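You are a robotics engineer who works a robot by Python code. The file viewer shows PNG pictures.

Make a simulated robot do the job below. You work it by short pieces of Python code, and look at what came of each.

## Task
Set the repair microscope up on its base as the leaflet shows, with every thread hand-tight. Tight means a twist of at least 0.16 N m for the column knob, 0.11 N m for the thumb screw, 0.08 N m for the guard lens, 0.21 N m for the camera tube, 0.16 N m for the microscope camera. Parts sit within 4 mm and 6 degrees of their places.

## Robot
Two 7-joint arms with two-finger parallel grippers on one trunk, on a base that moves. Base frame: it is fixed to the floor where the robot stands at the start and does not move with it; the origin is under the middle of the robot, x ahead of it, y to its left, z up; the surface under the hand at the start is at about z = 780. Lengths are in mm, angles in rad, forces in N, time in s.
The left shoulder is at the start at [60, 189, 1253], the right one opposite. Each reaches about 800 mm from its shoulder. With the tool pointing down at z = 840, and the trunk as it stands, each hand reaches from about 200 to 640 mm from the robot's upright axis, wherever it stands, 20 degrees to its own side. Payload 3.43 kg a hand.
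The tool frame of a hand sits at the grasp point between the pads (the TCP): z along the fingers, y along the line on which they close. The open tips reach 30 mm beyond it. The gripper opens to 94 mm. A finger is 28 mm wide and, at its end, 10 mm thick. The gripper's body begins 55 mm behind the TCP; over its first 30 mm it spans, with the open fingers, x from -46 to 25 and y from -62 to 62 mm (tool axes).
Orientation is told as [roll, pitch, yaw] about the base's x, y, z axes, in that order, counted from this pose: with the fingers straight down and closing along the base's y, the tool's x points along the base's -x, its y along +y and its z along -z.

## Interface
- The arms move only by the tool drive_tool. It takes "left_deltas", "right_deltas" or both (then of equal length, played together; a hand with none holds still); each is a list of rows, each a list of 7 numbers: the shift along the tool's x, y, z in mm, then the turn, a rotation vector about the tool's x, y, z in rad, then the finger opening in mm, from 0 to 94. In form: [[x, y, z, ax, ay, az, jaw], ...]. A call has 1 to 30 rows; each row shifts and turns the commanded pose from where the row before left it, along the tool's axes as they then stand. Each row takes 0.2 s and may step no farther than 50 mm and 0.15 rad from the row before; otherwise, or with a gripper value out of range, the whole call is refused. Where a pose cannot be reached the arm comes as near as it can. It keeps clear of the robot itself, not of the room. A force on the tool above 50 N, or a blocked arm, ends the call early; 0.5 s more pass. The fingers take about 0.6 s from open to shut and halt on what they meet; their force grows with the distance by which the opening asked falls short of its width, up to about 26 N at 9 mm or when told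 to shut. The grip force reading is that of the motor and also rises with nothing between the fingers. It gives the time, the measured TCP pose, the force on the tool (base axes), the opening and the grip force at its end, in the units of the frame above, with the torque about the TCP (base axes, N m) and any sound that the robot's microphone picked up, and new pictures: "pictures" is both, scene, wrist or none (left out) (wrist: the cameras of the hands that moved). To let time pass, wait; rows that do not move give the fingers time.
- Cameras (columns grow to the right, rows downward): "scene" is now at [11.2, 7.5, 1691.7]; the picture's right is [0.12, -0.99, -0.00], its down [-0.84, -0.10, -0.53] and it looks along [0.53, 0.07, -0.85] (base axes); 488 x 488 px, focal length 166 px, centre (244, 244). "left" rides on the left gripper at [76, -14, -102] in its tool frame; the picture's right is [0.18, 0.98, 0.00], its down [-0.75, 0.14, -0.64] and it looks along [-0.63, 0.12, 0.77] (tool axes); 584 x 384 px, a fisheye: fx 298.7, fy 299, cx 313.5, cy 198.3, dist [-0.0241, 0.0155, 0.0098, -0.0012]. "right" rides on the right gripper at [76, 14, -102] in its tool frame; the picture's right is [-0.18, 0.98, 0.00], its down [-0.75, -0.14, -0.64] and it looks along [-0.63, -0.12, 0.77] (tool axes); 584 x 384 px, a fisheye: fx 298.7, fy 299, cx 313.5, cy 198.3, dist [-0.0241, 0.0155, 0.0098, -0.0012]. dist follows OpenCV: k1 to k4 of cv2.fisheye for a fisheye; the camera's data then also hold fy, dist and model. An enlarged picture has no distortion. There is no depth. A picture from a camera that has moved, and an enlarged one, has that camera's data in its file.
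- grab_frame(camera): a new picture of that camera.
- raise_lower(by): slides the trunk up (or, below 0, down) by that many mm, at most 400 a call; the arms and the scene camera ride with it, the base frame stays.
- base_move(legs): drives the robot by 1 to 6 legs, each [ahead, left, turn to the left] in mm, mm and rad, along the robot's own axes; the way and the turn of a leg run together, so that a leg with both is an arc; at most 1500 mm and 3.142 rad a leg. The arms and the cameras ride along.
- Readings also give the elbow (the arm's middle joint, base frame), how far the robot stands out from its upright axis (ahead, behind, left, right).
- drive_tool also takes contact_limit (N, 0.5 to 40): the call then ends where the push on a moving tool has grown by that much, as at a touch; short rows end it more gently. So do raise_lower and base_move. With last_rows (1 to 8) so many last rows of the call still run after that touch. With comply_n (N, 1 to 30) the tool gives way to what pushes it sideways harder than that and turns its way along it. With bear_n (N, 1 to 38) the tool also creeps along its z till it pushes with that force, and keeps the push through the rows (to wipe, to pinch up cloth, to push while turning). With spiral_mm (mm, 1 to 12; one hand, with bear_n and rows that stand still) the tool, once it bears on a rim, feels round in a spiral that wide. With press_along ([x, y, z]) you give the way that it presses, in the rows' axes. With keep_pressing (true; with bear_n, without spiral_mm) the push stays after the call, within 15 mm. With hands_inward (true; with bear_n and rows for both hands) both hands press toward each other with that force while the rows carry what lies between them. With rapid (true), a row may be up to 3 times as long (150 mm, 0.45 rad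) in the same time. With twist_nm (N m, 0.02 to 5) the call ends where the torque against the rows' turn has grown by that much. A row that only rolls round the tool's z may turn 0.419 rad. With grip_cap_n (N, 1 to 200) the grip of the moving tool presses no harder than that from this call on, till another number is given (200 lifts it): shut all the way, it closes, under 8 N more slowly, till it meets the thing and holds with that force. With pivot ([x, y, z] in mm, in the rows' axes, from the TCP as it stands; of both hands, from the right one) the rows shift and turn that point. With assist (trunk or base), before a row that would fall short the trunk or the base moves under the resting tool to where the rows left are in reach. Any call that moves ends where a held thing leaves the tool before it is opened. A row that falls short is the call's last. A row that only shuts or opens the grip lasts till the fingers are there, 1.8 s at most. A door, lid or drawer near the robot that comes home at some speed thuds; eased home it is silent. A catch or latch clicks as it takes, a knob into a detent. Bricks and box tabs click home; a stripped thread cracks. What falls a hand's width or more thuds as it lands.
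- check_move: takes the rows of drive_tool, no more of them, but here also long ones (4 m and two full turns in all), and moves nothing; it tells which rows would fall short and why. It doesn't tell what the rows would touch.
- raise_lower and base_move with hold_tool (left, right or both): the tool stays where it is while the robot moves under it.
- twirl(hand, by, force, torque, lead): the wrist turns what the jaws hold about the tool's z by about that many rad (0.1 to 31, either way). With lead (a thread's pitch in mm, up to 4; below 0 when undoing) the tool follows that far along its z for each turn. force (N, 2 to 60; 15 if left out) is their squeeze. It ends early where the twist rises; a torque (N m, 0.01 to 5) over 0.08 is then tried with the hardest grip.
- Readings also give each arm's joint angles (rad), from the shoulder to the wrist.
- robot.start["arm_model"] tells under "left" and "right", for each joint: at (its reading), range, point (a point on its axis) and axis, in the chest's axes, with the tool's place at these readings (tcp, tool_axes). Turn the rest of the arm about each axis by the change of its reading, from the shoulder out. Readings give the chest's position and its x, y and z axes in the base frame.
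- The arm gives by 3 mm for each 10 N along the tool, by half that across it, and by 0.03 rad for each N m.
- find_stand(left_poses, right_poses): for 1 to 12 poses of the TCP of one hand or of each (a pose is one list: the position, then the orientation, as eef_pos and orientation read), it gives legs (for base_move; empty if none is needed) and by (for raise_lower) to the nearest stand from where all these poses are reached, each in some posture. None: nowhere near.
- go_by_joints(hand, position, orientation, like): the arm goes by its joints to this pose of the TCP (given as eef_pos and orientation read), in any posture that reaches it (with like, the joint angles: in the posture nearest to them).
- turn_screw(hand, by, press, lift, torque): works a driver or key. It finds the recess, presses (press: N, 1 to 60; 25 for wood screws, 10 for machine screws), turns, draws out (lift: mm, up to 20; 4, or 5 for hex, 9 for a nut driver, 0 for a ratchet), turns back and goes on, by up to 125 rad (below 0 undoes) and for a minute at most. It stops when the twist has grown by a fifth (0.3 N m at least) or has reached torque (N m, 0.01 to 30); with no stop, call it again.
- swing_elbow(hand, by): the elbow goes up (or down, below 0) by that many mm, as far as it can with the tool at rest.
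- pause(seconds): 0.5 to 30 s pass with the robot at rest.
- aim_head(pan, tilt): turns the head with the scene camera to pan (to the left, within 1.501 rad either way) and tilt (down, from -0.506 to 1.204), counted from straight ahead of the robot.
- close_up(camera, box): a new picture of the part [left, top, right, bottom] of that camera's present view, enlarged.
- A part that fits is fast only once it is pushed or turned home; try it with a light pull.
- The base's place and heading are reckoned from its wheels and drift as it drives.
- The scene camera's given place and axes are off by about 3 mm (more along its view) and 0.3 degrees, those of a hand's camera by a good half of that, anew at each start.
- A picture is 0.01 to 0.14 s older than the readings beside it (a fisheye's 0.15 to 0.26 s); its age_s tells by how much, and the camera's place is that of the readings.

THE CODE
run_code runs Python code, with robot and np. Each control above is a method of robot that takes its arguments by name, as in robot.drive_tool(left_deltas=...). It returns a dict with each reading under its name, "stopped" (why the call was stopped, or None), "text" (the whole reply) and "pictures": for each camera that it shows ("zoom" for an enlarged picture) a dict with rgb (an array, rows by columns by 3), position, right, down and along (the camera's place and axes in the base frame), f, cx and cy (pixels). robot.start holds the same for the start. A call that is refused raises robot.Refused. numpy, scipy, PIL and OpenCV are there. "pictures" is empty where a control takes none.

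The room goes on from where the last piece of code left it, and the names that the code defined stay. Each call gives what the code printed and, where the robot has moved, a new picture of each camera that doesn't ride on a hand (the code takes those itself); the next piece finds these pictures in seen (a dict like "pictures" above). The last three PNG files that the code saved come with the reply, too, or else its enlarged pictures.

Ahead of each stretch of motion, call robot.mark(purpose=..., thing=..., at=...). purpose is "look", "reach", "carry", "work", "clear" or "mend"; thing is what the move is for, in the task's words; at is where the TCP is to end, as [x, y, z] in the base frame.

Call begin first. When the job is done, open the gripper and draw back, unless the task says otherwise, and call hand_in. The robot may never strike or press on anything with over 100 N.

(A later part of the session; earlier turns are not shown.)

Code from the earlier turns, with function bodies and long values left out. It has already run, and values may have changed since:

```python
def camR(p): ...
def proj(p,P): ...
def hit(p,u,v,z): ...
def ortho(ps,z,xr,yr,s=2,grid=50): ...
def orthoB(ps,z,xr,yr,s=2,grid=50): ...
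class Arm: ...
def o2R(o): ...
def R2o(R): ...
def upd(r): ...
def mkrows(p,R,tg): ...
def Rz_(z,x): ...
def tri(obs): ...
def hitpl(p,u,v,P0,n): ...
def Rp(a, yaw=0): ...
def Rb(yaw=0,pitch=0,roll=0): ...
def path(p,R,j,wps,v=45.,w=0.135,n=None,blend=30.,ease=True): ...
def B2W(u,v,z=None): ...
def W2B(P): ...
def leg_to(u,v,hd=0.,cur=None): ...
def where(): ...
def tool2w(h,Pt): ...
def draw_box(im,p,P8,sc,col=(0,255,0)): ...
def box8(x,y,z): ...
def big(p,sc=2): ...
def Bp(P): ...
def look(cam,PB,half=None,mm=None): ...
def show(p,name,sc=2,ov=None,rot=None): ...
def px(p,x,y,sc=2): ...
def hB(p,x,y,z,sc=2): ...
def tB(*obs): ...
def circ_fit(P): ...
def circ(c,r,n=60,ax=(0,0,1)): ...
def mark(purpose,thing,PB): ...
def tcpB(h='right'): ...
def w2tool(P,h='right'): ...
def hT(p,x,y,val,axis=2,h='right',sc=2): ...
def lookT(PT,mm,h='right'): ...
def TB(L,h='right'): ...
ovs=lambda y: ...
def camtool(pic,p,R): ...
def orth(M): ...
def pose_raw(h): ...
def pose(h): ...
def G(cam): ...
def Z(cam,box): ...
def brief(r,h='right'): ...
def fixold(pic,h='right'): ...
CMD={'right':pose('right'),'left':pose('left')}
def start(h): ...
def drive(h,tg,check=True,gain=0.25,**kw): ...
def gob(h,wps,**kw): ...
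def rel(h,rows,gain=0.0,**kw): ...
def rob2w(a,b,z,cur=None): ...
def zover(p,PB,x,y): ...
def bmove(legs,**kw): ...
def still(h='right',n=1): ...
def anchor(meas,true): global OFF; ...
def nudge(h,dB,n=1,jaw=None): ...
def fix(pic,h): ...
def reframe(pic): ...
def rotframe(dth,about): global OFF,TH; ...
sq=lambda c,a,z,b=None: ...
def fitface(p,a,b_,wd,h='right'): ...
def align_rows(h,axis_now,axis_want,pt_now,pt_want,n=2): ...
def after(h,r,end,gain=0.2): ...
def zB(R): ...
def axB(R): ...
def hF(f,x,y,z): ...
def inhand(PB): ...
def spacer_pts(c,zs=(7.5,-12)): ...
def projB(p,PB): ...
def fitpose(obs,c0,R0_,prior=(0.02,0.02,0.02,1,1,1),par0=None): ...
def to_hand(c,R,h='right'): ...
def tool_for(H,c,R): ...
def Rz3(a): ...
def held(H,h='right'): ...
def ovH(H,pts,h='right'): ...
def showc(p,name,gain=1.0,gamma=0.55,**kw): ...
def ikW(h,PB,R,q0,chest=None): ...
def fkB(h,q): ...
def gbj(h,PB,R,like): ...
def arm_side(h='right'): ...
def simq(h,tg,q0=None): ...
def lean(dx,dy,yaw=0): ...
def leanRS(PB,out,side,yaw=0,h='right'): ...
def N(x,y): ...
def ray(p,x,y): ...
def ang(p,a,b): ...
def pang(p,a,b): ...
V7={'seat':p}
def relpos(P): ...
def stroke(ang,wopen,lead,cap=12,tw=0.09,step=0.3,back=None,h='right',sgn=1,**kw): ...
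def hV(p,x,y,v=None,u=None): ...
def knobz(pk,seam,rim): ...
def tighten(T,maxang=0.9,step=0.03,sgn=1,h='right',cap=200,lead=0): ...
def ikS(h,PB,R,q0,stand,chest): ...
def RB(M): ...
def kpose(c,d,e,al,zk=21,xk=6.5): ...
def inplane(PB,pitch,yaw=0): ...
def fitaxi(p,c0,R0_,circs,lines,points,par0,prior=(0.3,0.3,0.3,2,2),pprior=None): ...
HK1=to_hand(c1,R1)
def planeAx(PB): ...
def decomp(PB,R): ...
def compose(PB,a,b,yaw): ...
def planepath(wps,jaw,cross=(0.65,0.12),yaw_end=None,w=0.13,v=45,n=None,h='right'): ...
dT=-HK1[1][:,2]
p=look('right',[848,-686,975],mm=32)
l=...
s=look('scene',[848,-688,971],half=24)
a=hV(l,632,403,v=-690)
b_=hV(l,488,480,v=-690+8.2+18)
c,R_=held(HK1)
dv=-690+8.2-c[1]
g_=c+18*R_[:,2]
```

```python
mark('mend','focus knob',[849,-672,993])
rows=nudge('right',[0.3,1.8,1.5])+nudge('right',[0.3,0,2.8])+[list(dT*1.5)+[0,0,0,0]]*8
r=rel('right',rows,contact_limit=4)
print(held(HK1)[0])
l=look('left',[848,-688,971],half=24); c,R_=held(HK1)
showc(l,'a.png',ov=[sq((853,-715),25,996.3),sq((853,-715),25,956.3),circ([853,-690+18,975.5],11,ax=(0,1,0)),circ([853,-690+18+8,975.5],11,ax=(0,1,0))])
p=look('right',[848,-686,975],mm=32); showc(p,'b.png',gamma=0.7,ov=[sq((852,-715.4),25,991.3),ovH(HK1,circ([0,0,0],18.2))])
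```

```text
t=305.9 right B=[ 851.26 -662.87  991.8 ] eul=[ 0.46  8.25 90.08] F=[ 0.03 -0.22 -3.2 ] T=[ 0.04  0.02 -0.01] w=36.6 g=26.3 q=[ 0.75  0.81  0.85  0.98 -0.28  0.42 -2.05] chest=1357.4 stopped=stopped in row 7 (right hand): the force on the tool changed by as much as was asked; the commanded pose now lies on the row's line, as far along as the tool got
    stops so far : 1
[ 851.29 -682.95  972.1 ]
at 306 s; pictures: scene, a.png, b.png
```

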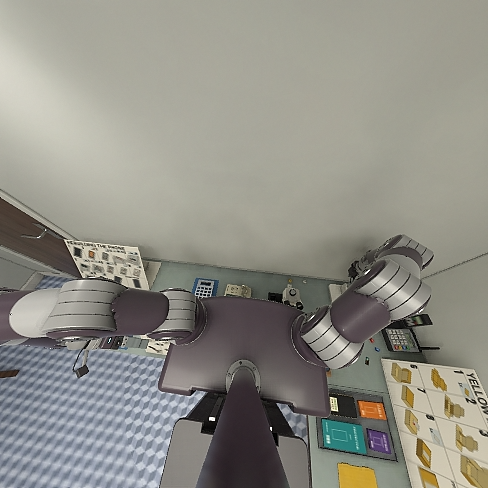

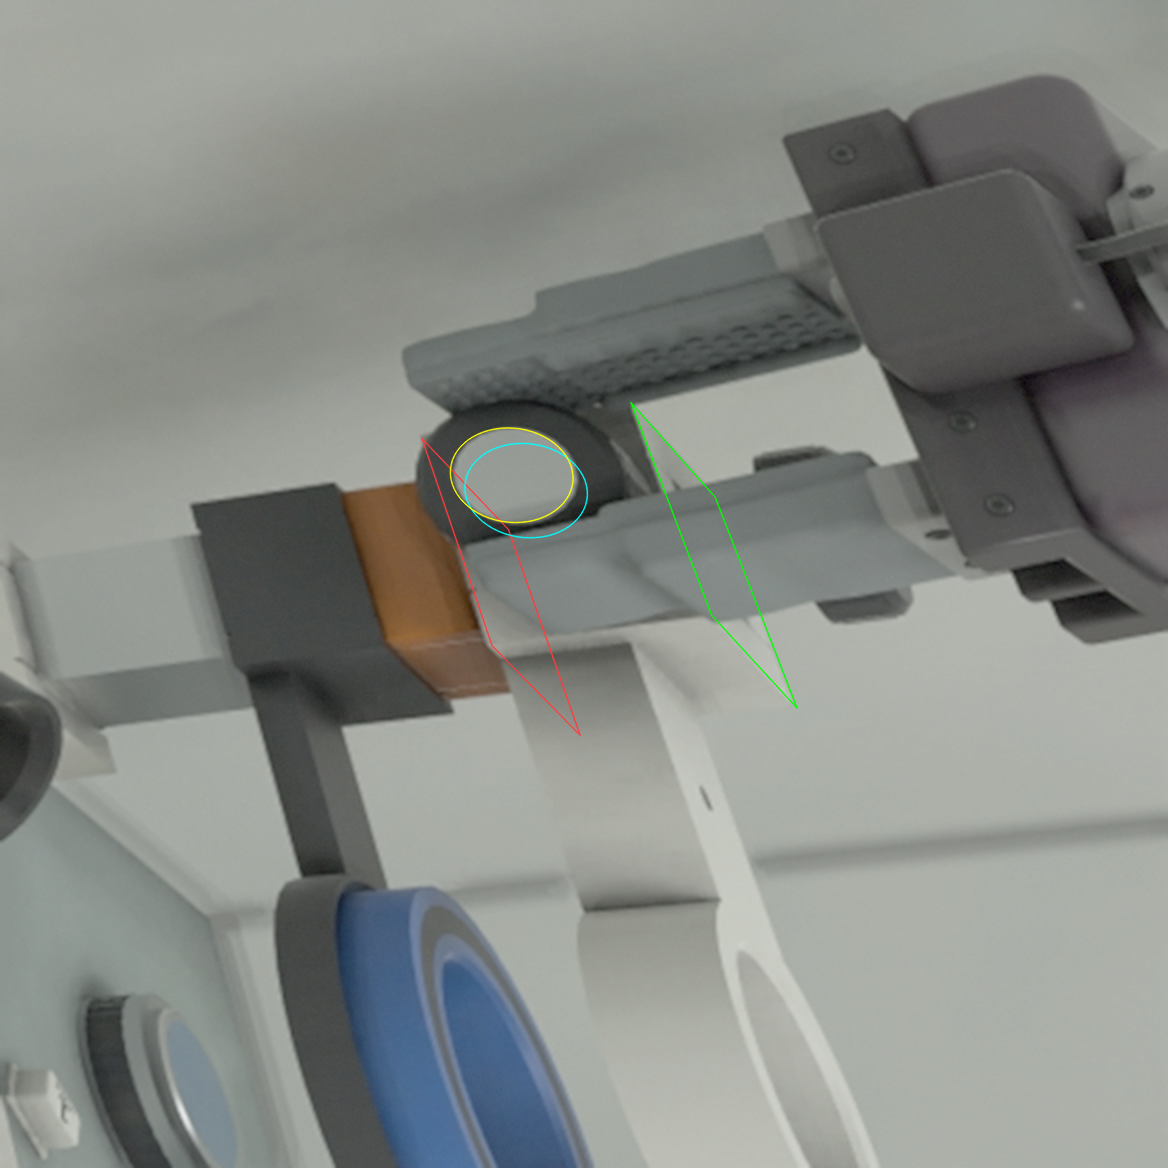

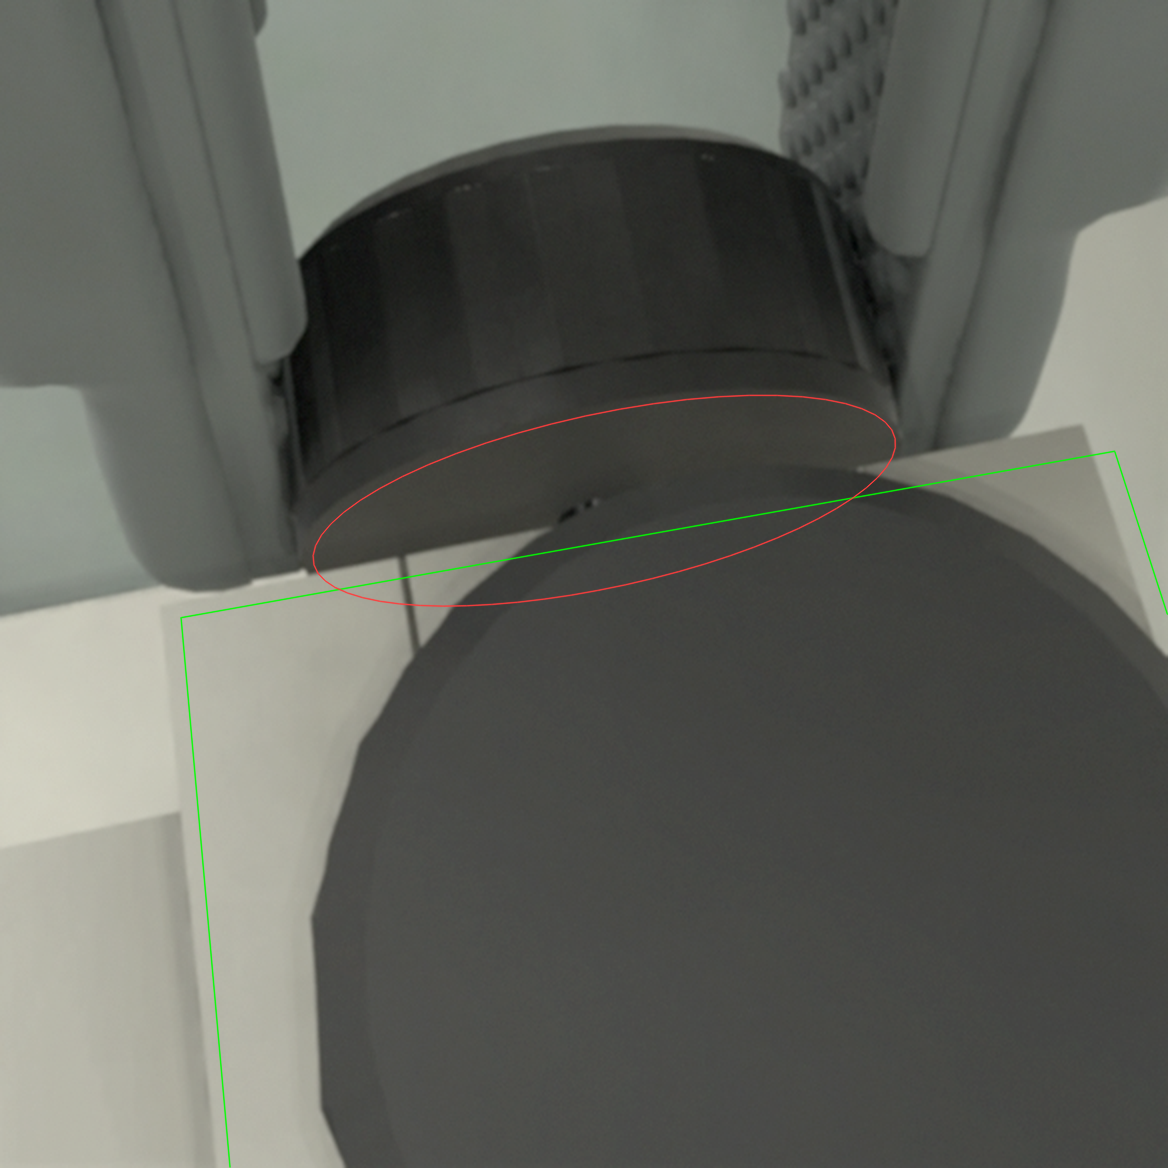

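```python
mark('work','focus knob',[850,-669,991])
rows=nudge('right',[0,-0.3,-0.6])
r=rel('right',rows)
r=rel('right',[list(dT*1.0)+[0,0,0,0]]*9,comply_n=1.5,contact_limit=10)
print(held(HK1)[0]); print(r['text'][-300:])
l=look('left',[848,-688,971],half=24); c,R_=held(HK1)
showc(l,'a.png',ov=[sq((853,-715),25,996.3),sq((853,-715),25,956.3),circ([853,-690+18,975.5],11,ax=(0,1,0)),circ([853,-690+18+8,975.5],11,ax=(0,1,0))])
p=look('right',[848,-686,975],mm=32); showc(p,'b.png',gamma=0.7,ov=[sq((852,-715.4),25,991.3),ovH(HK1,circ([0,0,0],18.2))])
```

```text
t=306.2 right B=[ 851.23 -662.65  991.6 ] eul=[ 0.52  8.77 90.42] F=[-1.23  0.12 -2.3 ] T=[ 0.04  0.03 -0.05] w=36.6 g=25.8 q=[ 0.75  0.81  0.86  0.98 -0.3   0.41 -2.04] chest=1357.4 stopped=None
    stops so far : 1
t=308.1 right B=[ 852.4  -670.08  992.9 ] eul=[ 0.57  8.48 90.71] F=[-0.3   6.27 -1.6 ] T=[0.28 0.02 0.05] w=36.6 g=26.1 q=[ 0.76  0.83  0.83  0.97 -0.27  0.43 -2.08] chest=1357.4 stopped=None
    heard : snap
    stops so far : 1
[ 852.16 -690.03  973.29]
left (down, up): [-930.0, 60.0]
robot x, y, heading: [489.8, -11.4, 0.359]
stands out: [428.0, 240.0, 598.0, 604.0]
chest position: [491.9, -7.7, 1357.4]
chest axes: [[0.9355, 0.3532, -0.0001], [-0.3532, 0.9355, -0.0004], [0.0, 0.0005, 1.0]]
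head pan, tilt: [0.122, 1.007]
heard: snap
stops so far: 1
at 308 s; pictures: scene, a.png, b.png
```

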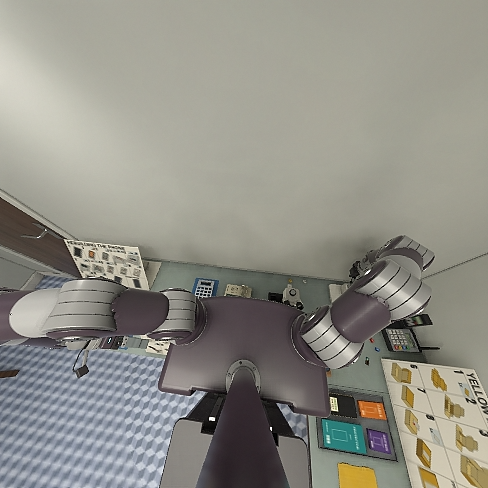

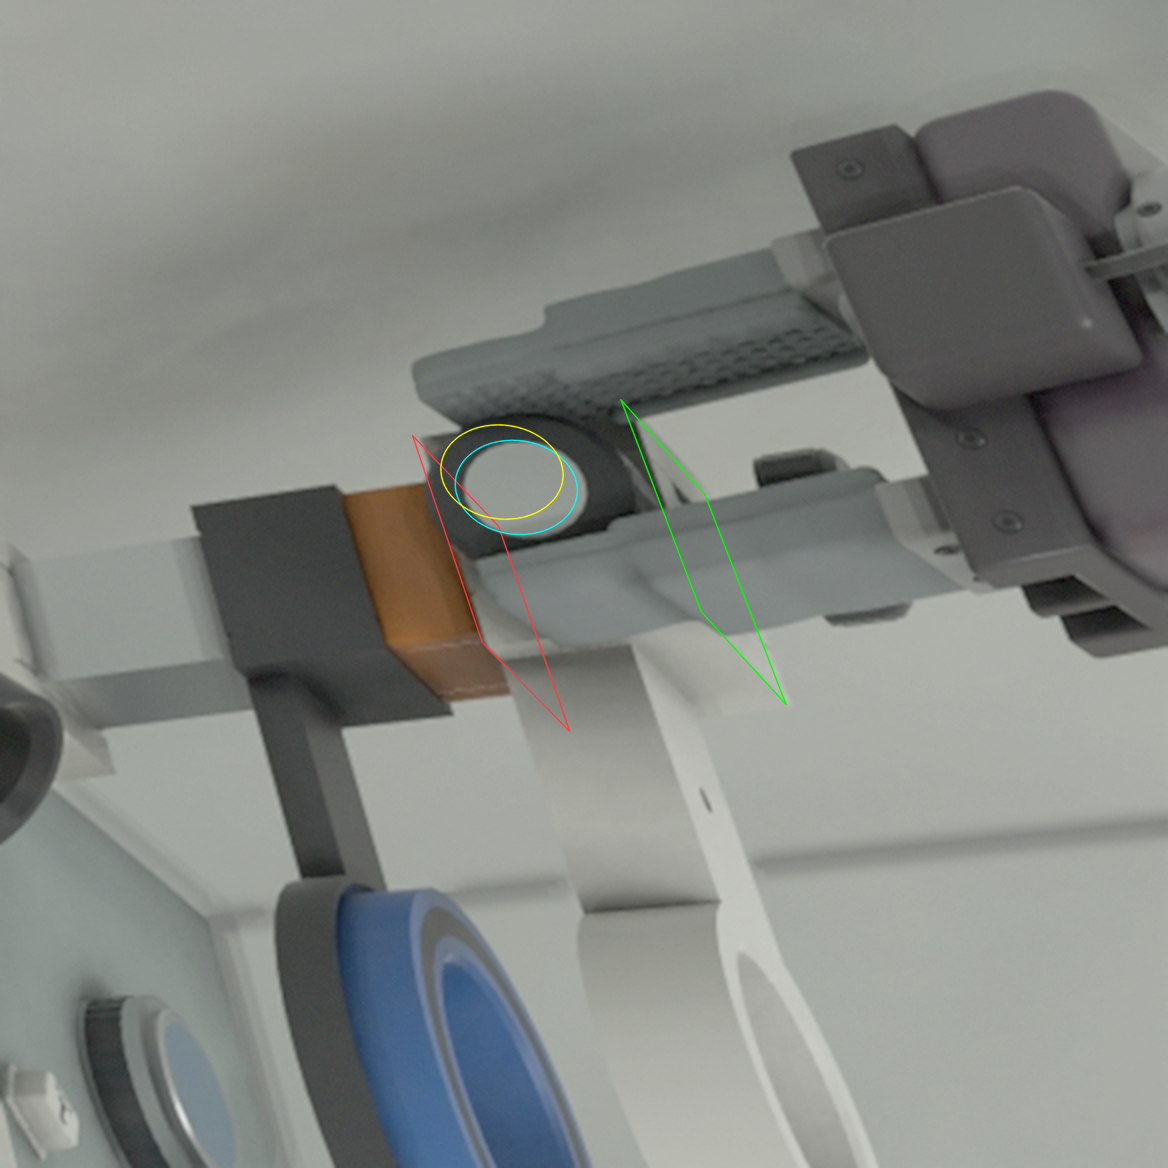

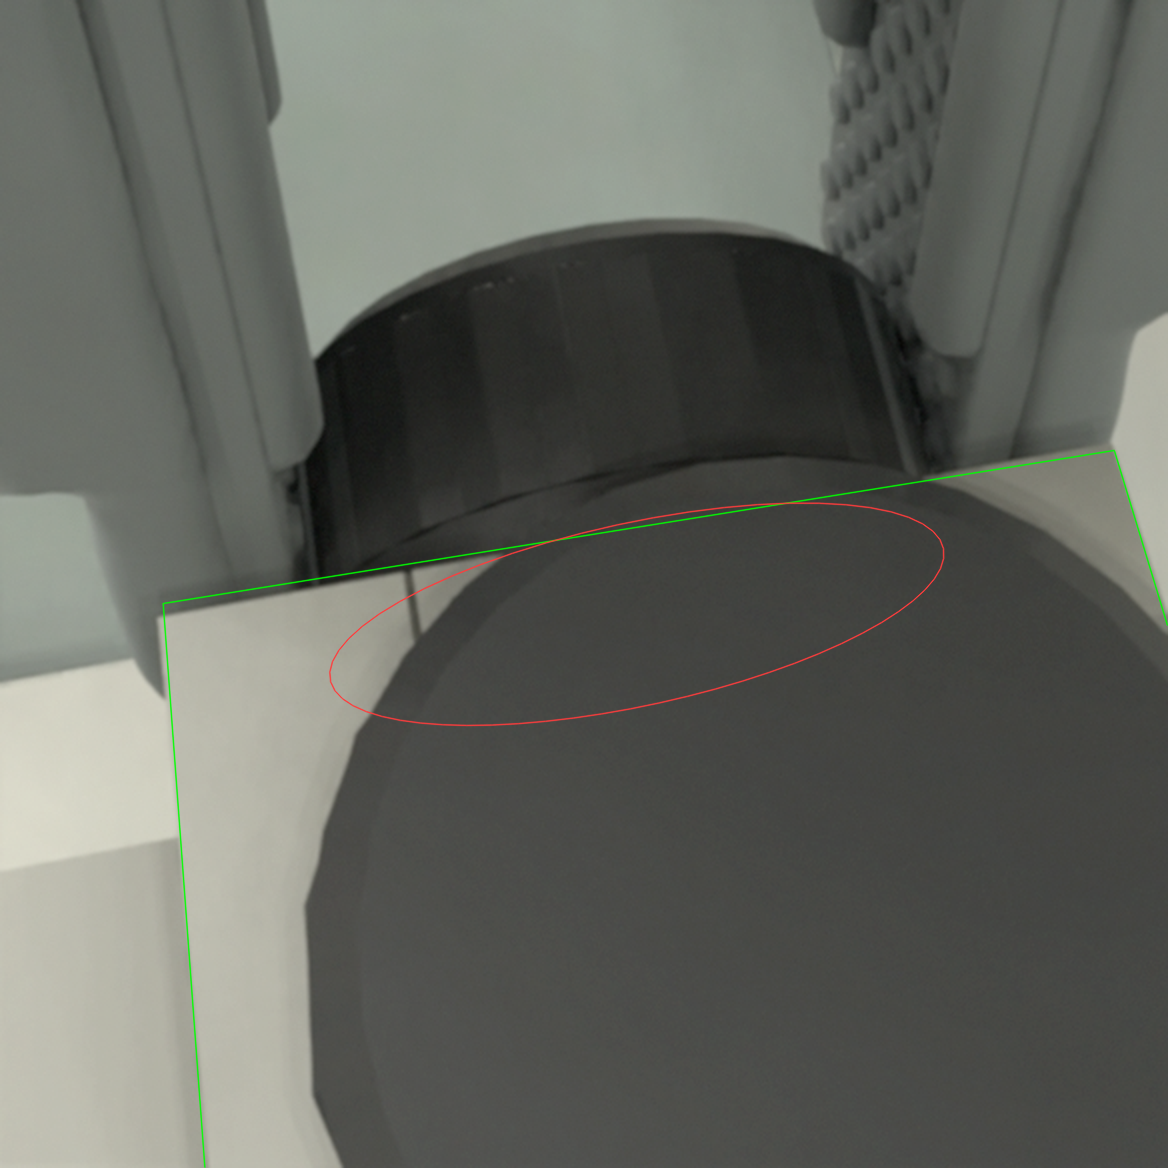

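```python
r=rel('right',[list(-dT*1.0)+[0,0,0,0]]*2+[[0,0,0,0,0,0,0]]*2); print(held(HK1)[0])
```

```text
t=309.0 right B=[ 852.3  -670.05  992.9 ] eul=[ 0.46  8.59 90.71] F=[-1.51  2.03 -1.4 ] T=[0.22 0.02 0.02] w=36.6 g=25.6 q=[ 0.76  0.83  0.84  0.97 -0.28  0.43 -2.08] chest=1357.4 stopped=None
    left_mean force : [0.68, -0.31, -0.24]
    right_mean force : [-2.01, 2.03, -1.96]
    stops so far : 1
[ 852.13 -689.1   973.31]
at 309 s; pictures: scene
```

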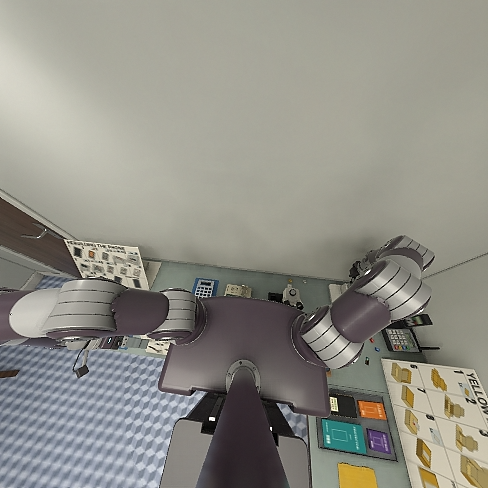

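```python
r=rel('right',[list(-dT*1.1)+[0,0,0,0]]*2+[[0,0,0,0,0,0,0]]*2)
l=look('left',[848,-688,971],half=24)
showc(l,'a.png',ov=[sq((853,-715),25,996.3),sq((853,-715),25,956.3),circ([853,-690+18,975.5],11,ax=(0,1,0)),circ([853,-690+18+8,975.5],11,ax=(0,1,0))])
```

```text
t=309.9 right B=[ 851.46 -669.74  992.5 ] eul=[ 0.46  8.71 90.76] F=[-0.52 -2.04 -1.5 ] T=[0.06 0.08 0.09] w=36.6 g=25.5 q=[ 0.76  0.82  0.84  0.97 -0.29  0.42 -2.06] chest=1357.4 stopped=None
    left_mean force : [0.01, -0.18, 0.22]
    right_mean force : [-1.0, -1.42, -2.08]
    stops so far : 1
at 310 s; pictures: scene, a.png
```

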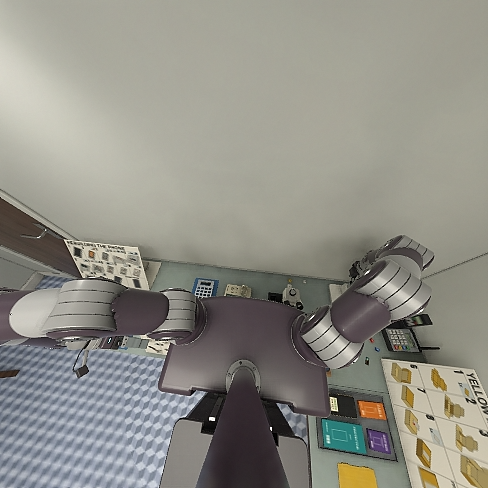

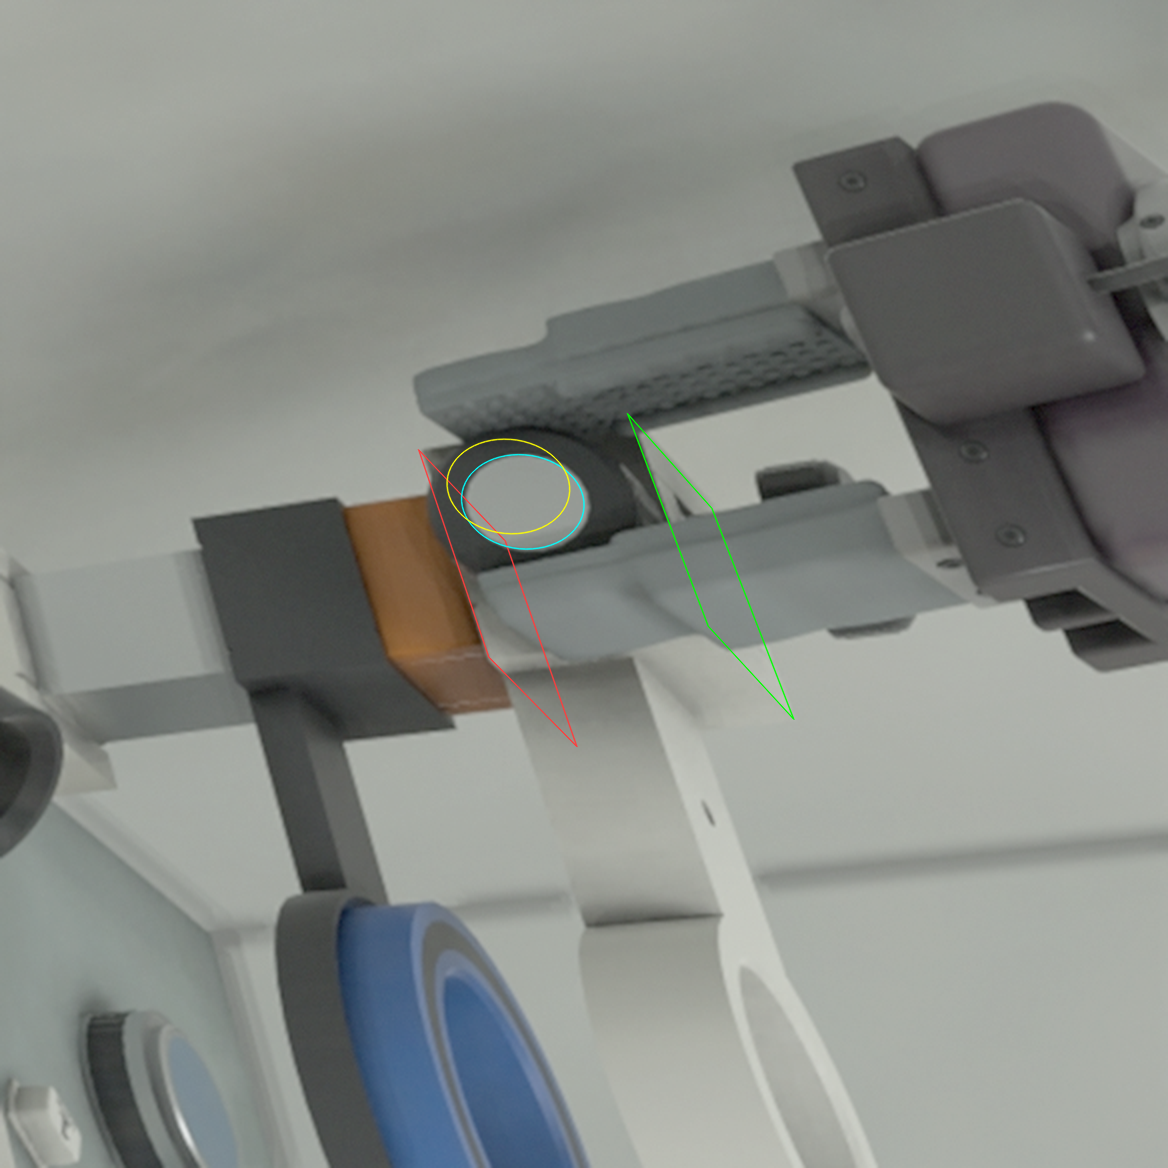

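```python
mark('clear','focus knob',[835,-635,1040])
r=rel('right',[[0,0,0,0,0,0,50]])
t0=tcpB(); R_=CMD['right'][1]
r=gob('right',[(t0+[-1,14,14],R_,50),([828,-628,1045],R_,48)],v=30,blend=10)
p=look('right',[848,-690,975],mm=60); show(p,'a.png')
mark('reach','focus knob',[434,-376,824])
r=bmove([leg_to(40,-156)])
w=[425,-376,925]
tg=planepath([[400,-500,1010],(w,inplane(w,0.6,0))],46)
print(simq('right',tg)); r=drive('right',tg); brief(r)
p=look('right',[455,-376,815],mm=50); V7['fk3']=p; showc(p,'b.png',ov=[circ([454.6,-376.3,824.5],11.2),circ([454.6,-376.3,806.7],18.2)])
```

```text
t=310.6 right B=[ 851.18 -668.15  993.3 ] eul=[ 0.57  8.71 90.3 ] F=[0.04 0.41 0.1 ] T=[-0.01  0.03 -0.02] w=50.5 g=0.0 q=[ 0.76  0.82  0.84  0.97 -0.29  0.42 -2.05] chest=1357.5 stopped=None
    left_mean force : [-0.07, 0.06, -0.19]
    right_mean force : [0.03, -0.87, -0.57]
    stops so far : 1
t=311.9 right B=[ 827.75 -630.66 1043.3 ] eul=[ 0.29  8.71 90.19] F=[ 0.62 -0.65 -0.7 ] T=[-0.03  0.    0.03] w=48.7 g=0.0 q=[ 0.72  0.52  0.97  1.21 -0.34  0.37 -1.97] chest=1357.4 stopped=None
    stops so far : 1
t 315.1 stopped None robot at [  41.34 -153.59] heading 0.52
[[ 0.71  0.5   0.98  1.23 -0.29  0.35 -1.94  0.  ]
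 [ 0.7   0.48  1.01  1.27 -0.18  0.29 -1.91  0.02]
 [ 0.68  0.47  1.02  1.31 -0.02  0.24 -1.93  0.05]
 [ 0.63  0.43  1.07  1.36 -0.01  0.14 -1.78  0.04]
 [ 0.58  0.4   1.11  1.41  0.    0.02 -1.61  0.19]
 [ 0.53  0.36  1.2   1.41  0.03 -0.07 -1.47  0.09]
 [ 0.48  0.35  1.26  1.41  0.01 -0.16 -1.28  0.06]
 [ 0.43  0.36  1.31  1.4   0.01 -0.26 -1.11  0.04]
 [ 0.38  0.39  1.35  1.38  0.01 -0.35 -0.94  0.02]
 [ 0.32  0.43  1.39  1.34  0.01 -0.44 -0.78  0.02]
 [ 0.27  0.47  1.42  1.3   0.01 -0.52 -0.61  0.01]
 [ 0.22  0.53  1.45  1.25  0.01 -0.6  -0.44  0.01]
 [ 0.16  0.59  1.47  1.2   0.01 -0.67 -0.28  0.01]
 [ 0.13  0.64  1.48  1.15  0.01 -0.71 -0.16  0.  ]
 [ 0.11  0.66  1.49  1.13  0.01 -0.74 -0.1   0.2 ]]
t=319.2 right B=[ 426.84 -375.67  923.9 ] eul=[ -3.84 -34.09   1.04] F=[-0.13 -0.38 -0.7 ] T=[0.   0.   0.02] w=45.8 g=0.1 q=[ 0.11  0.7   1.44  1.17 -0.01 -0.77 -0.1 ] chest=1359.1 stopped=None
    stops so far : 1
at 319 s; pictures: scene, a.png, b.png
```

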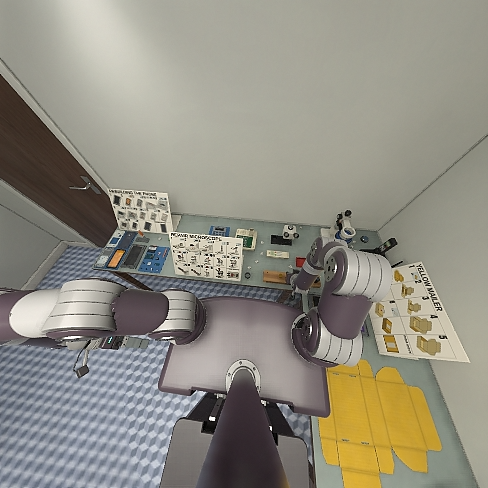

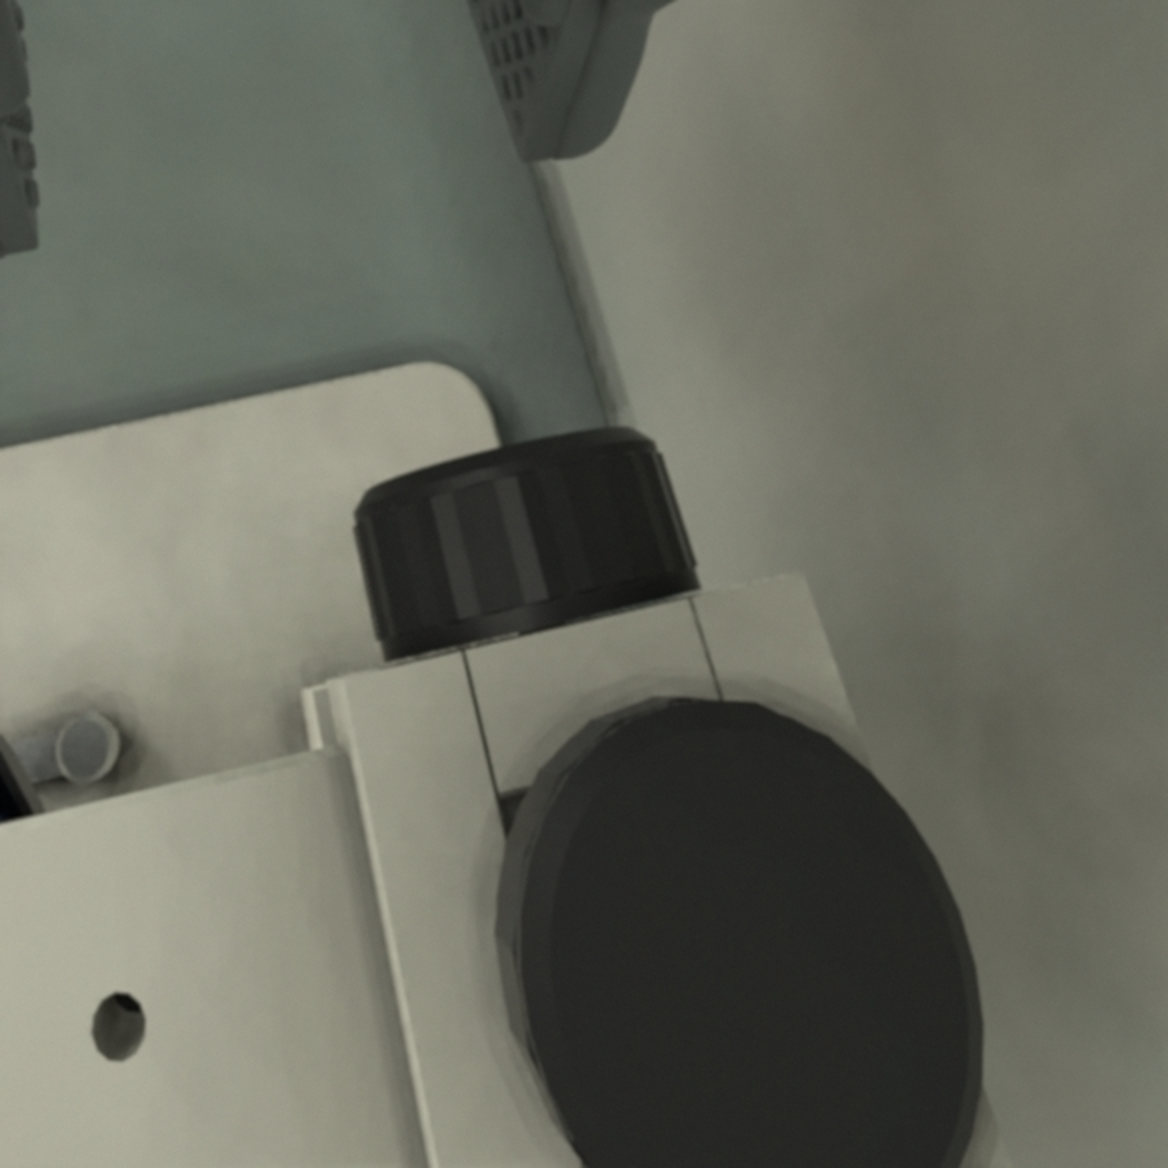

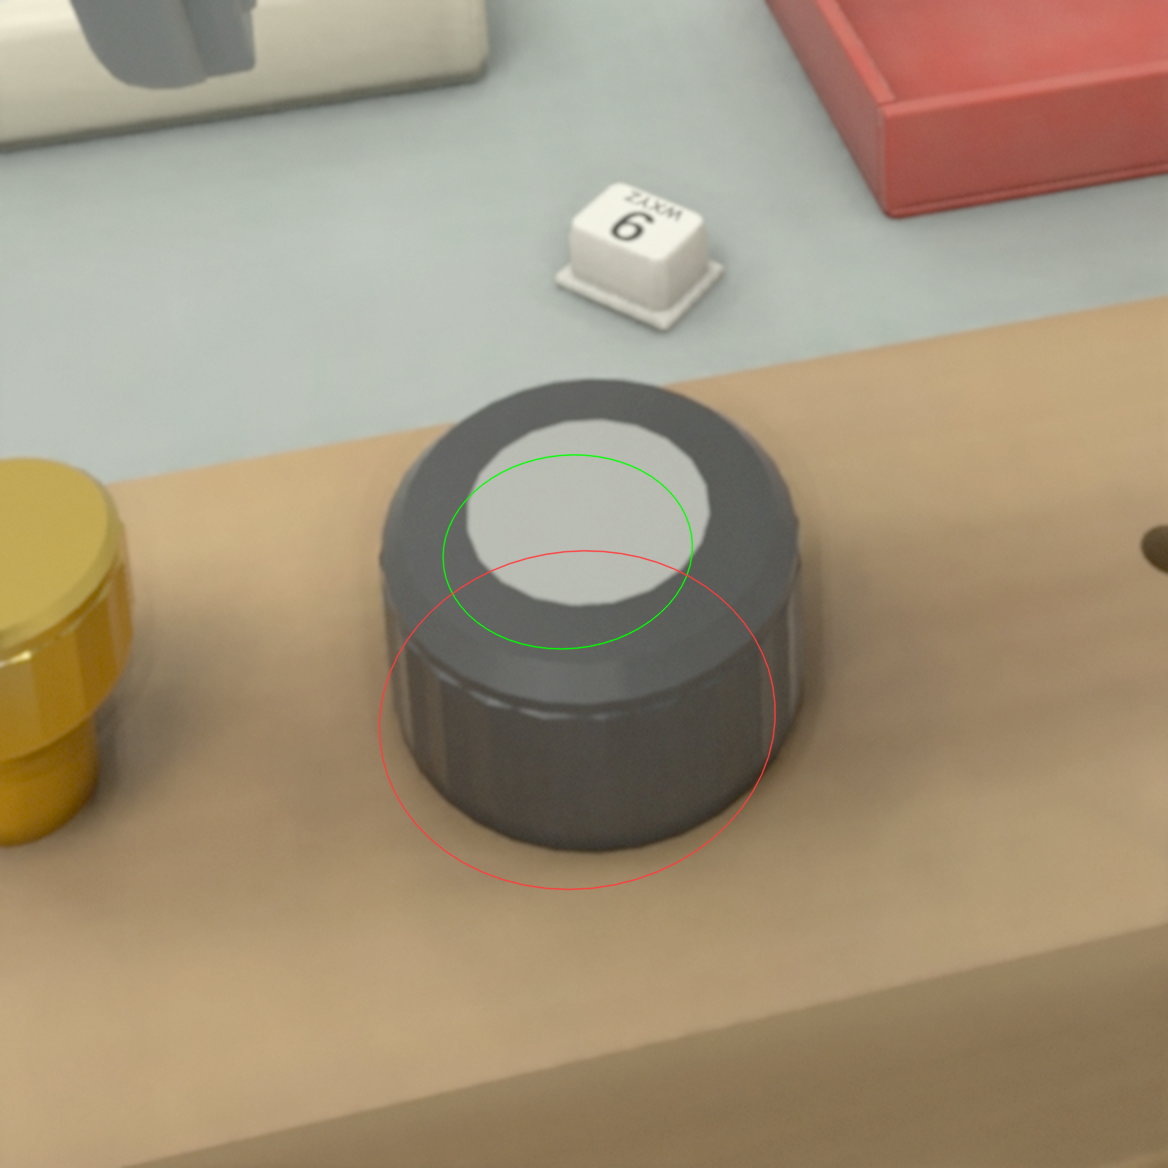

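```python
p=V7['fk3']
for z in (823,824.5,826):
    print(z,circ_fit([hB(p,*a,z) for a in [(466,515),(490,455),(590,418),(680,450),(710,510),(680,573),(585,605),(500,578)]]),circ_fit([hB(p,*a,z-17.8) for a in [(410,750),(460,810),(530,843),(600,852),(680,835),(750,790),(795,720)]]))
K1=np.r_[circ_fit([hB(p,*a,824.5) for a in [(466,515),(490,455),(590,418),(680,450),(710,510),(680,573),(585,605),(500,578)]])[0],806.7]
AL=np.radians(87); RK=Rb(0,-AL); M=axB(RK)
GK=K1-M@np.array([0,0,0])-np.array([0,0,0]); 
# finger's low corner 2.3 mm over the rack, knob centre 21 mm along the tool
GK=np.array([K1[0]-20.0,K1[1],806.7+2.4-(M@[14,0,30])[2]]); print(GK,M.T@(K1-GK))
wps=[([412,K1[1],880],Rb(0,-1.2),46),([412,K1[1],842],RK,46),([424,K1[1],829],RK,46)]
tg=path(*CMD['right'],46,[(Bp(a[0]),a[1],a[2]) for a in wps],blend=12); print(simq('right',tg)); print(robot.check_move(right_deltas=mkrows(*CMD['right'],tg+[(Bp(GK),RK,46)]))['text'])
```

```text
823 (array([ 460.51, -379.08]), np.float64(11.429061527728), np.float64(0.26437497187911596)) (array([ 459.87, -379.19]), np.float64(19.25195288295855), np.float64(0.04851692911865868))
824.5 (array([ 458.89, -378.86]), np.float64(11.309018908424525), np.float64(0.26159816785690637)) (array([ 458.43, -378.99]), np.float64(19.072154170204676), np.float64(0.04806381761114409))
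826 (array([ 457.26, -378.64]), np.float64(11.188976289120896), np.float64(0.25882136383225784)) (array([ 456.99, -378.79]), np.float64(18.8923554574508), np.float64(0.047610706098403455))
[ 438.89 -378.86  824.65] [16.88 -0.   20.91]
[[ 0.13  0.75  1.46  1.13 -0.03 -0.86 -0.1   0.  ]
 [ 0.17  0.86  1.5   1.02 -0.09 -1.03 -0.08  0.02]
 [ 0.21  1.01  1.52  0.9  -0.14 -1.19 -0.08  0.02]
 [ 0.26  1.18  1.51  0.76 -0.21 -1.34 -0.09  0.03]
 [ 0.31  1.37  1.46  0.61 -0.28 -1.46 -0.09  0.03]
 [ 0.34  1.6   1.35  0.45 -0.32 -1.55 -0.08  0.04]
 [ 0.35  1.86  1.19  0.3  -0.34 -1.62 -0.07  0.07]
 [ 0.35  2.07  1.01  0.2  -0.34 -1.64 -0.04  0.04]
 [ 0.32  2.15  0.91  0.17 -0.32 -1.6  -0.03  0.  ]]
right hand would fall short: row 8, 9 (row 8: the arm would meet the robot's body; short by 6.0 mm and 0.052 rad; the last pose is in reach with the trunk moved by -50.0 mm; with assist the robot looks for a place from which the rows are in reach)
at 319 s; pictures: scene
```

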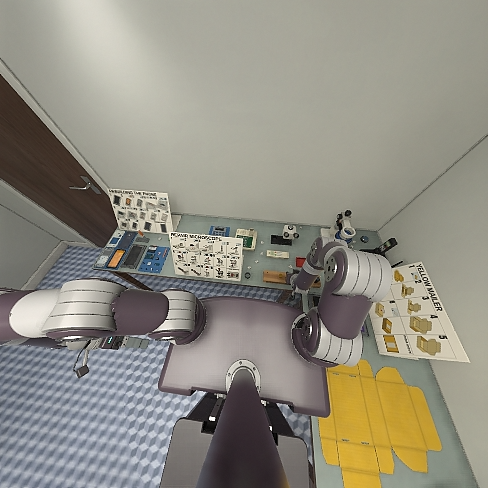

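```python
def lift(by,**kw):
    r=upd(robot.raise_lower(by=by,**kw))
    for h in ('left','right'): CMD[h]=pose(h)
    brief(r); return r
r=lift(-48)
wps=[([414,K1[1],858],Rb(0,-1.25),46),([416,K1[1],836],RK,46),([427,K1[1],827.5],RK,46)]
tg=path(*CMD['right'],46,[(Bp(a[0]),a[1],a[2]) for a in wps],blend=10); print(simq('right',tg)[-1]); print(robot.check_move(right_deltas=mkrows(*CMD['right'],tg+[(Bp(GK),RK,46)]))['text'])
r=gob('right',wps,blend=10)
p=look('right',[450,K1[1],822],mm=45); V7['fk4']=p
showc(p,'b.png',ov=[circ(K1+[0,0,15],19),circ(K1+[0,0,17.8],16.5),[[K1[0]-35,-340,806.7],[K1[0]-35,-420,806.7]]])
```

```text
t=320.4 right B=[ 425.55 -375.42  877.3 ] eul=[ -3.84 -34.09   1.04] F=[-0.42 -0.28  0.7 ] T=[-0.04  0.    0.  ] w=45.8 g=0.1 q=[ 0.12  0.7   1.44  1.18 -0.01 -0.76 -0.1 ] chest=1309.3 stopped=None
    stops so far : 1
[ 0.31  1.81  1.2   0.31 -0.31 -1.69 -0.05  0.  ]
every row is in reach
t=322.6 right B=[ 428.53 -379.56  829.2 ] eul=[ -6.42 -86.97   6.42] F=[-0.13 -0.38  0.9 ] T=[ 0.02  0.02 -0.03] w=45.8 g=0.0 q=[ 0.31  1.79  1.18  0.39 -0.3  -1.73 -0.07] chest=1306.2 stopped=None
    stops so far : 1
at 323 s; pictures: scene, b.png
```

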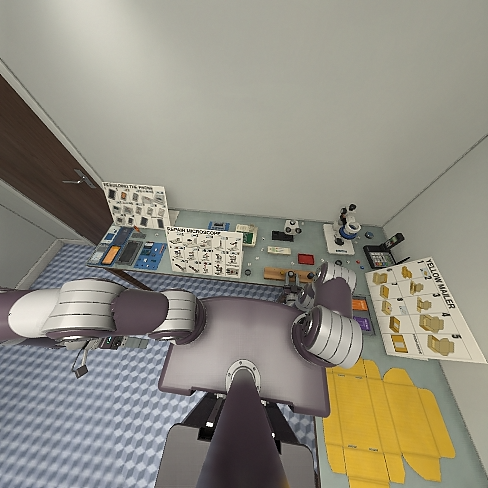

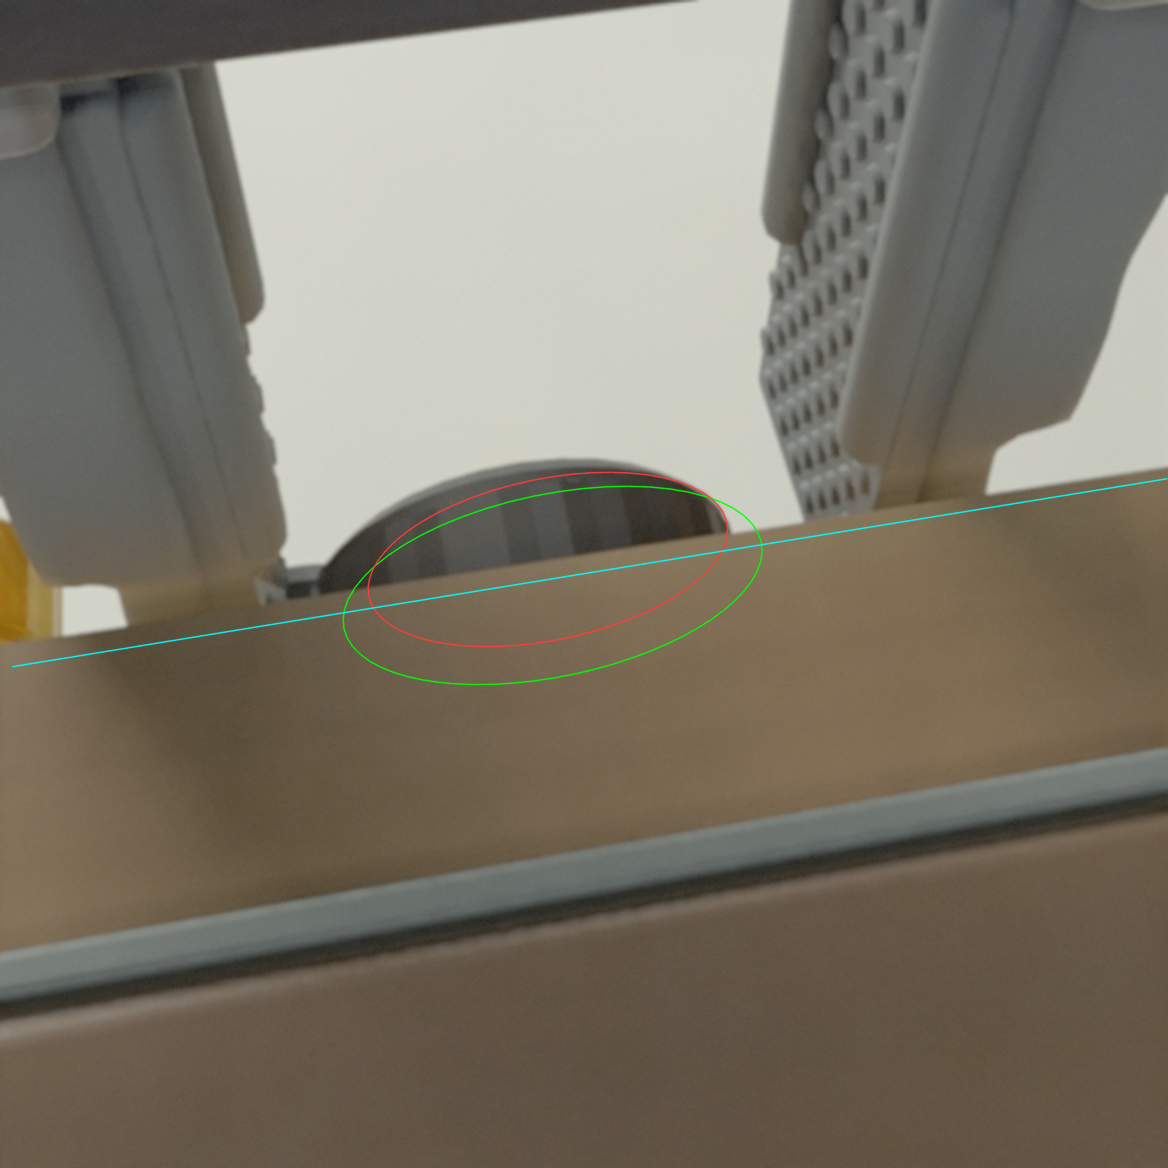

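```python
K1b=K1+[-1,2.1,0.7]; GK=GK+[-1,2.1,0.7]+[0.8,0,0]
r=gob('right',[(GK,RK,46)],n=3,contact_limit=6)
if not r['stopped']:
    r=rel('right',[[0,0,0,0,0,0,0]])
    HK=to_hand(K1b,np.eye(3)); print(HK)
    mark('carry','focus knob',[848,-758,993])
    t0=tcpB()
    r=gob('right',[(t0+[0,0,22],RK,0),(t0+[-3,0,60],RK,0)],v=14,blend=8)
    p=lookT([20,0,22],32); V7['fkh2']=p
    showc(p,'a.png',ov=[ovH(HK,circ([0,0,0],18.2)),ovH(HK,circ([0,0,2.7],19)),ovH(HK,circ([0,0,0],3)),ovH(HK,circ([0,0,-7.5],3))])
    l=look('left',held(HK)[0],half=24); showc(l,'b.png',ov=[ovH(HK,circ([0,0,0],18.2)),ovH(HK,circ([0,0,17.8],11.2)),TB([[-14,18.3,30],[14,18.3,30],[14,28.3,30],[-14,28.3,30],[-14,18.3,30]])])
```

```text
t=323.6 right B=[ 438.76 -376.21  825.2 ] eul=[ -6.07 -86.86   6.02] F=[ 0.07 -0.98 -0.2 ] T=[-0.01  0.01  0.  ] w=45.8 g=0.1 q=[ 0.27  1.8   1.15  0.38 -0.26 -1.7  -0.05] chest=1306.2 stopped=None
    stops so far : 1
t=324.4 right B=[ 438.94 -376.6   825.2 ] eul=[ -3.04 -86.97   3.1 ] F=[0.45 0.37 0.7 ] T=[-0.01  0.01 -0.01] w=36.8 g=25.6 q=[ 0.27  1.8   1.15  0.38 -0.27 -1.7  -0.05] chest=1306.2 stopped=None
    left_mean force : [-0.05, 0.02, -0.13]
    right_mean force : [-0.08, 0.14, 0.53]
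    stops so far : 1
(array([17.03,  0.36, 20.1 ]), array([[-0.05, -0.  , -1.  ],
       [-0.  ,  1.  , -0.  ],
       [ 1.  ,  0.  , -0.05]]))
t=326.1 right B=[ 435.32 -377.21  883.7 ] eul=[ -2.41 -86.8    2.36] F=[ 0.21 -0.61  0.1 ] T=[ 0.02 -0.03  0.  ] w=36.8 g=26.1 q=[ 0.28  1.44  1.41  0.56 -0.28 -1.78 -0.07] chest=1306.2 stopped=None
    stops so far : 1
at 326 s; pictures: scene, a.png, b.png
```

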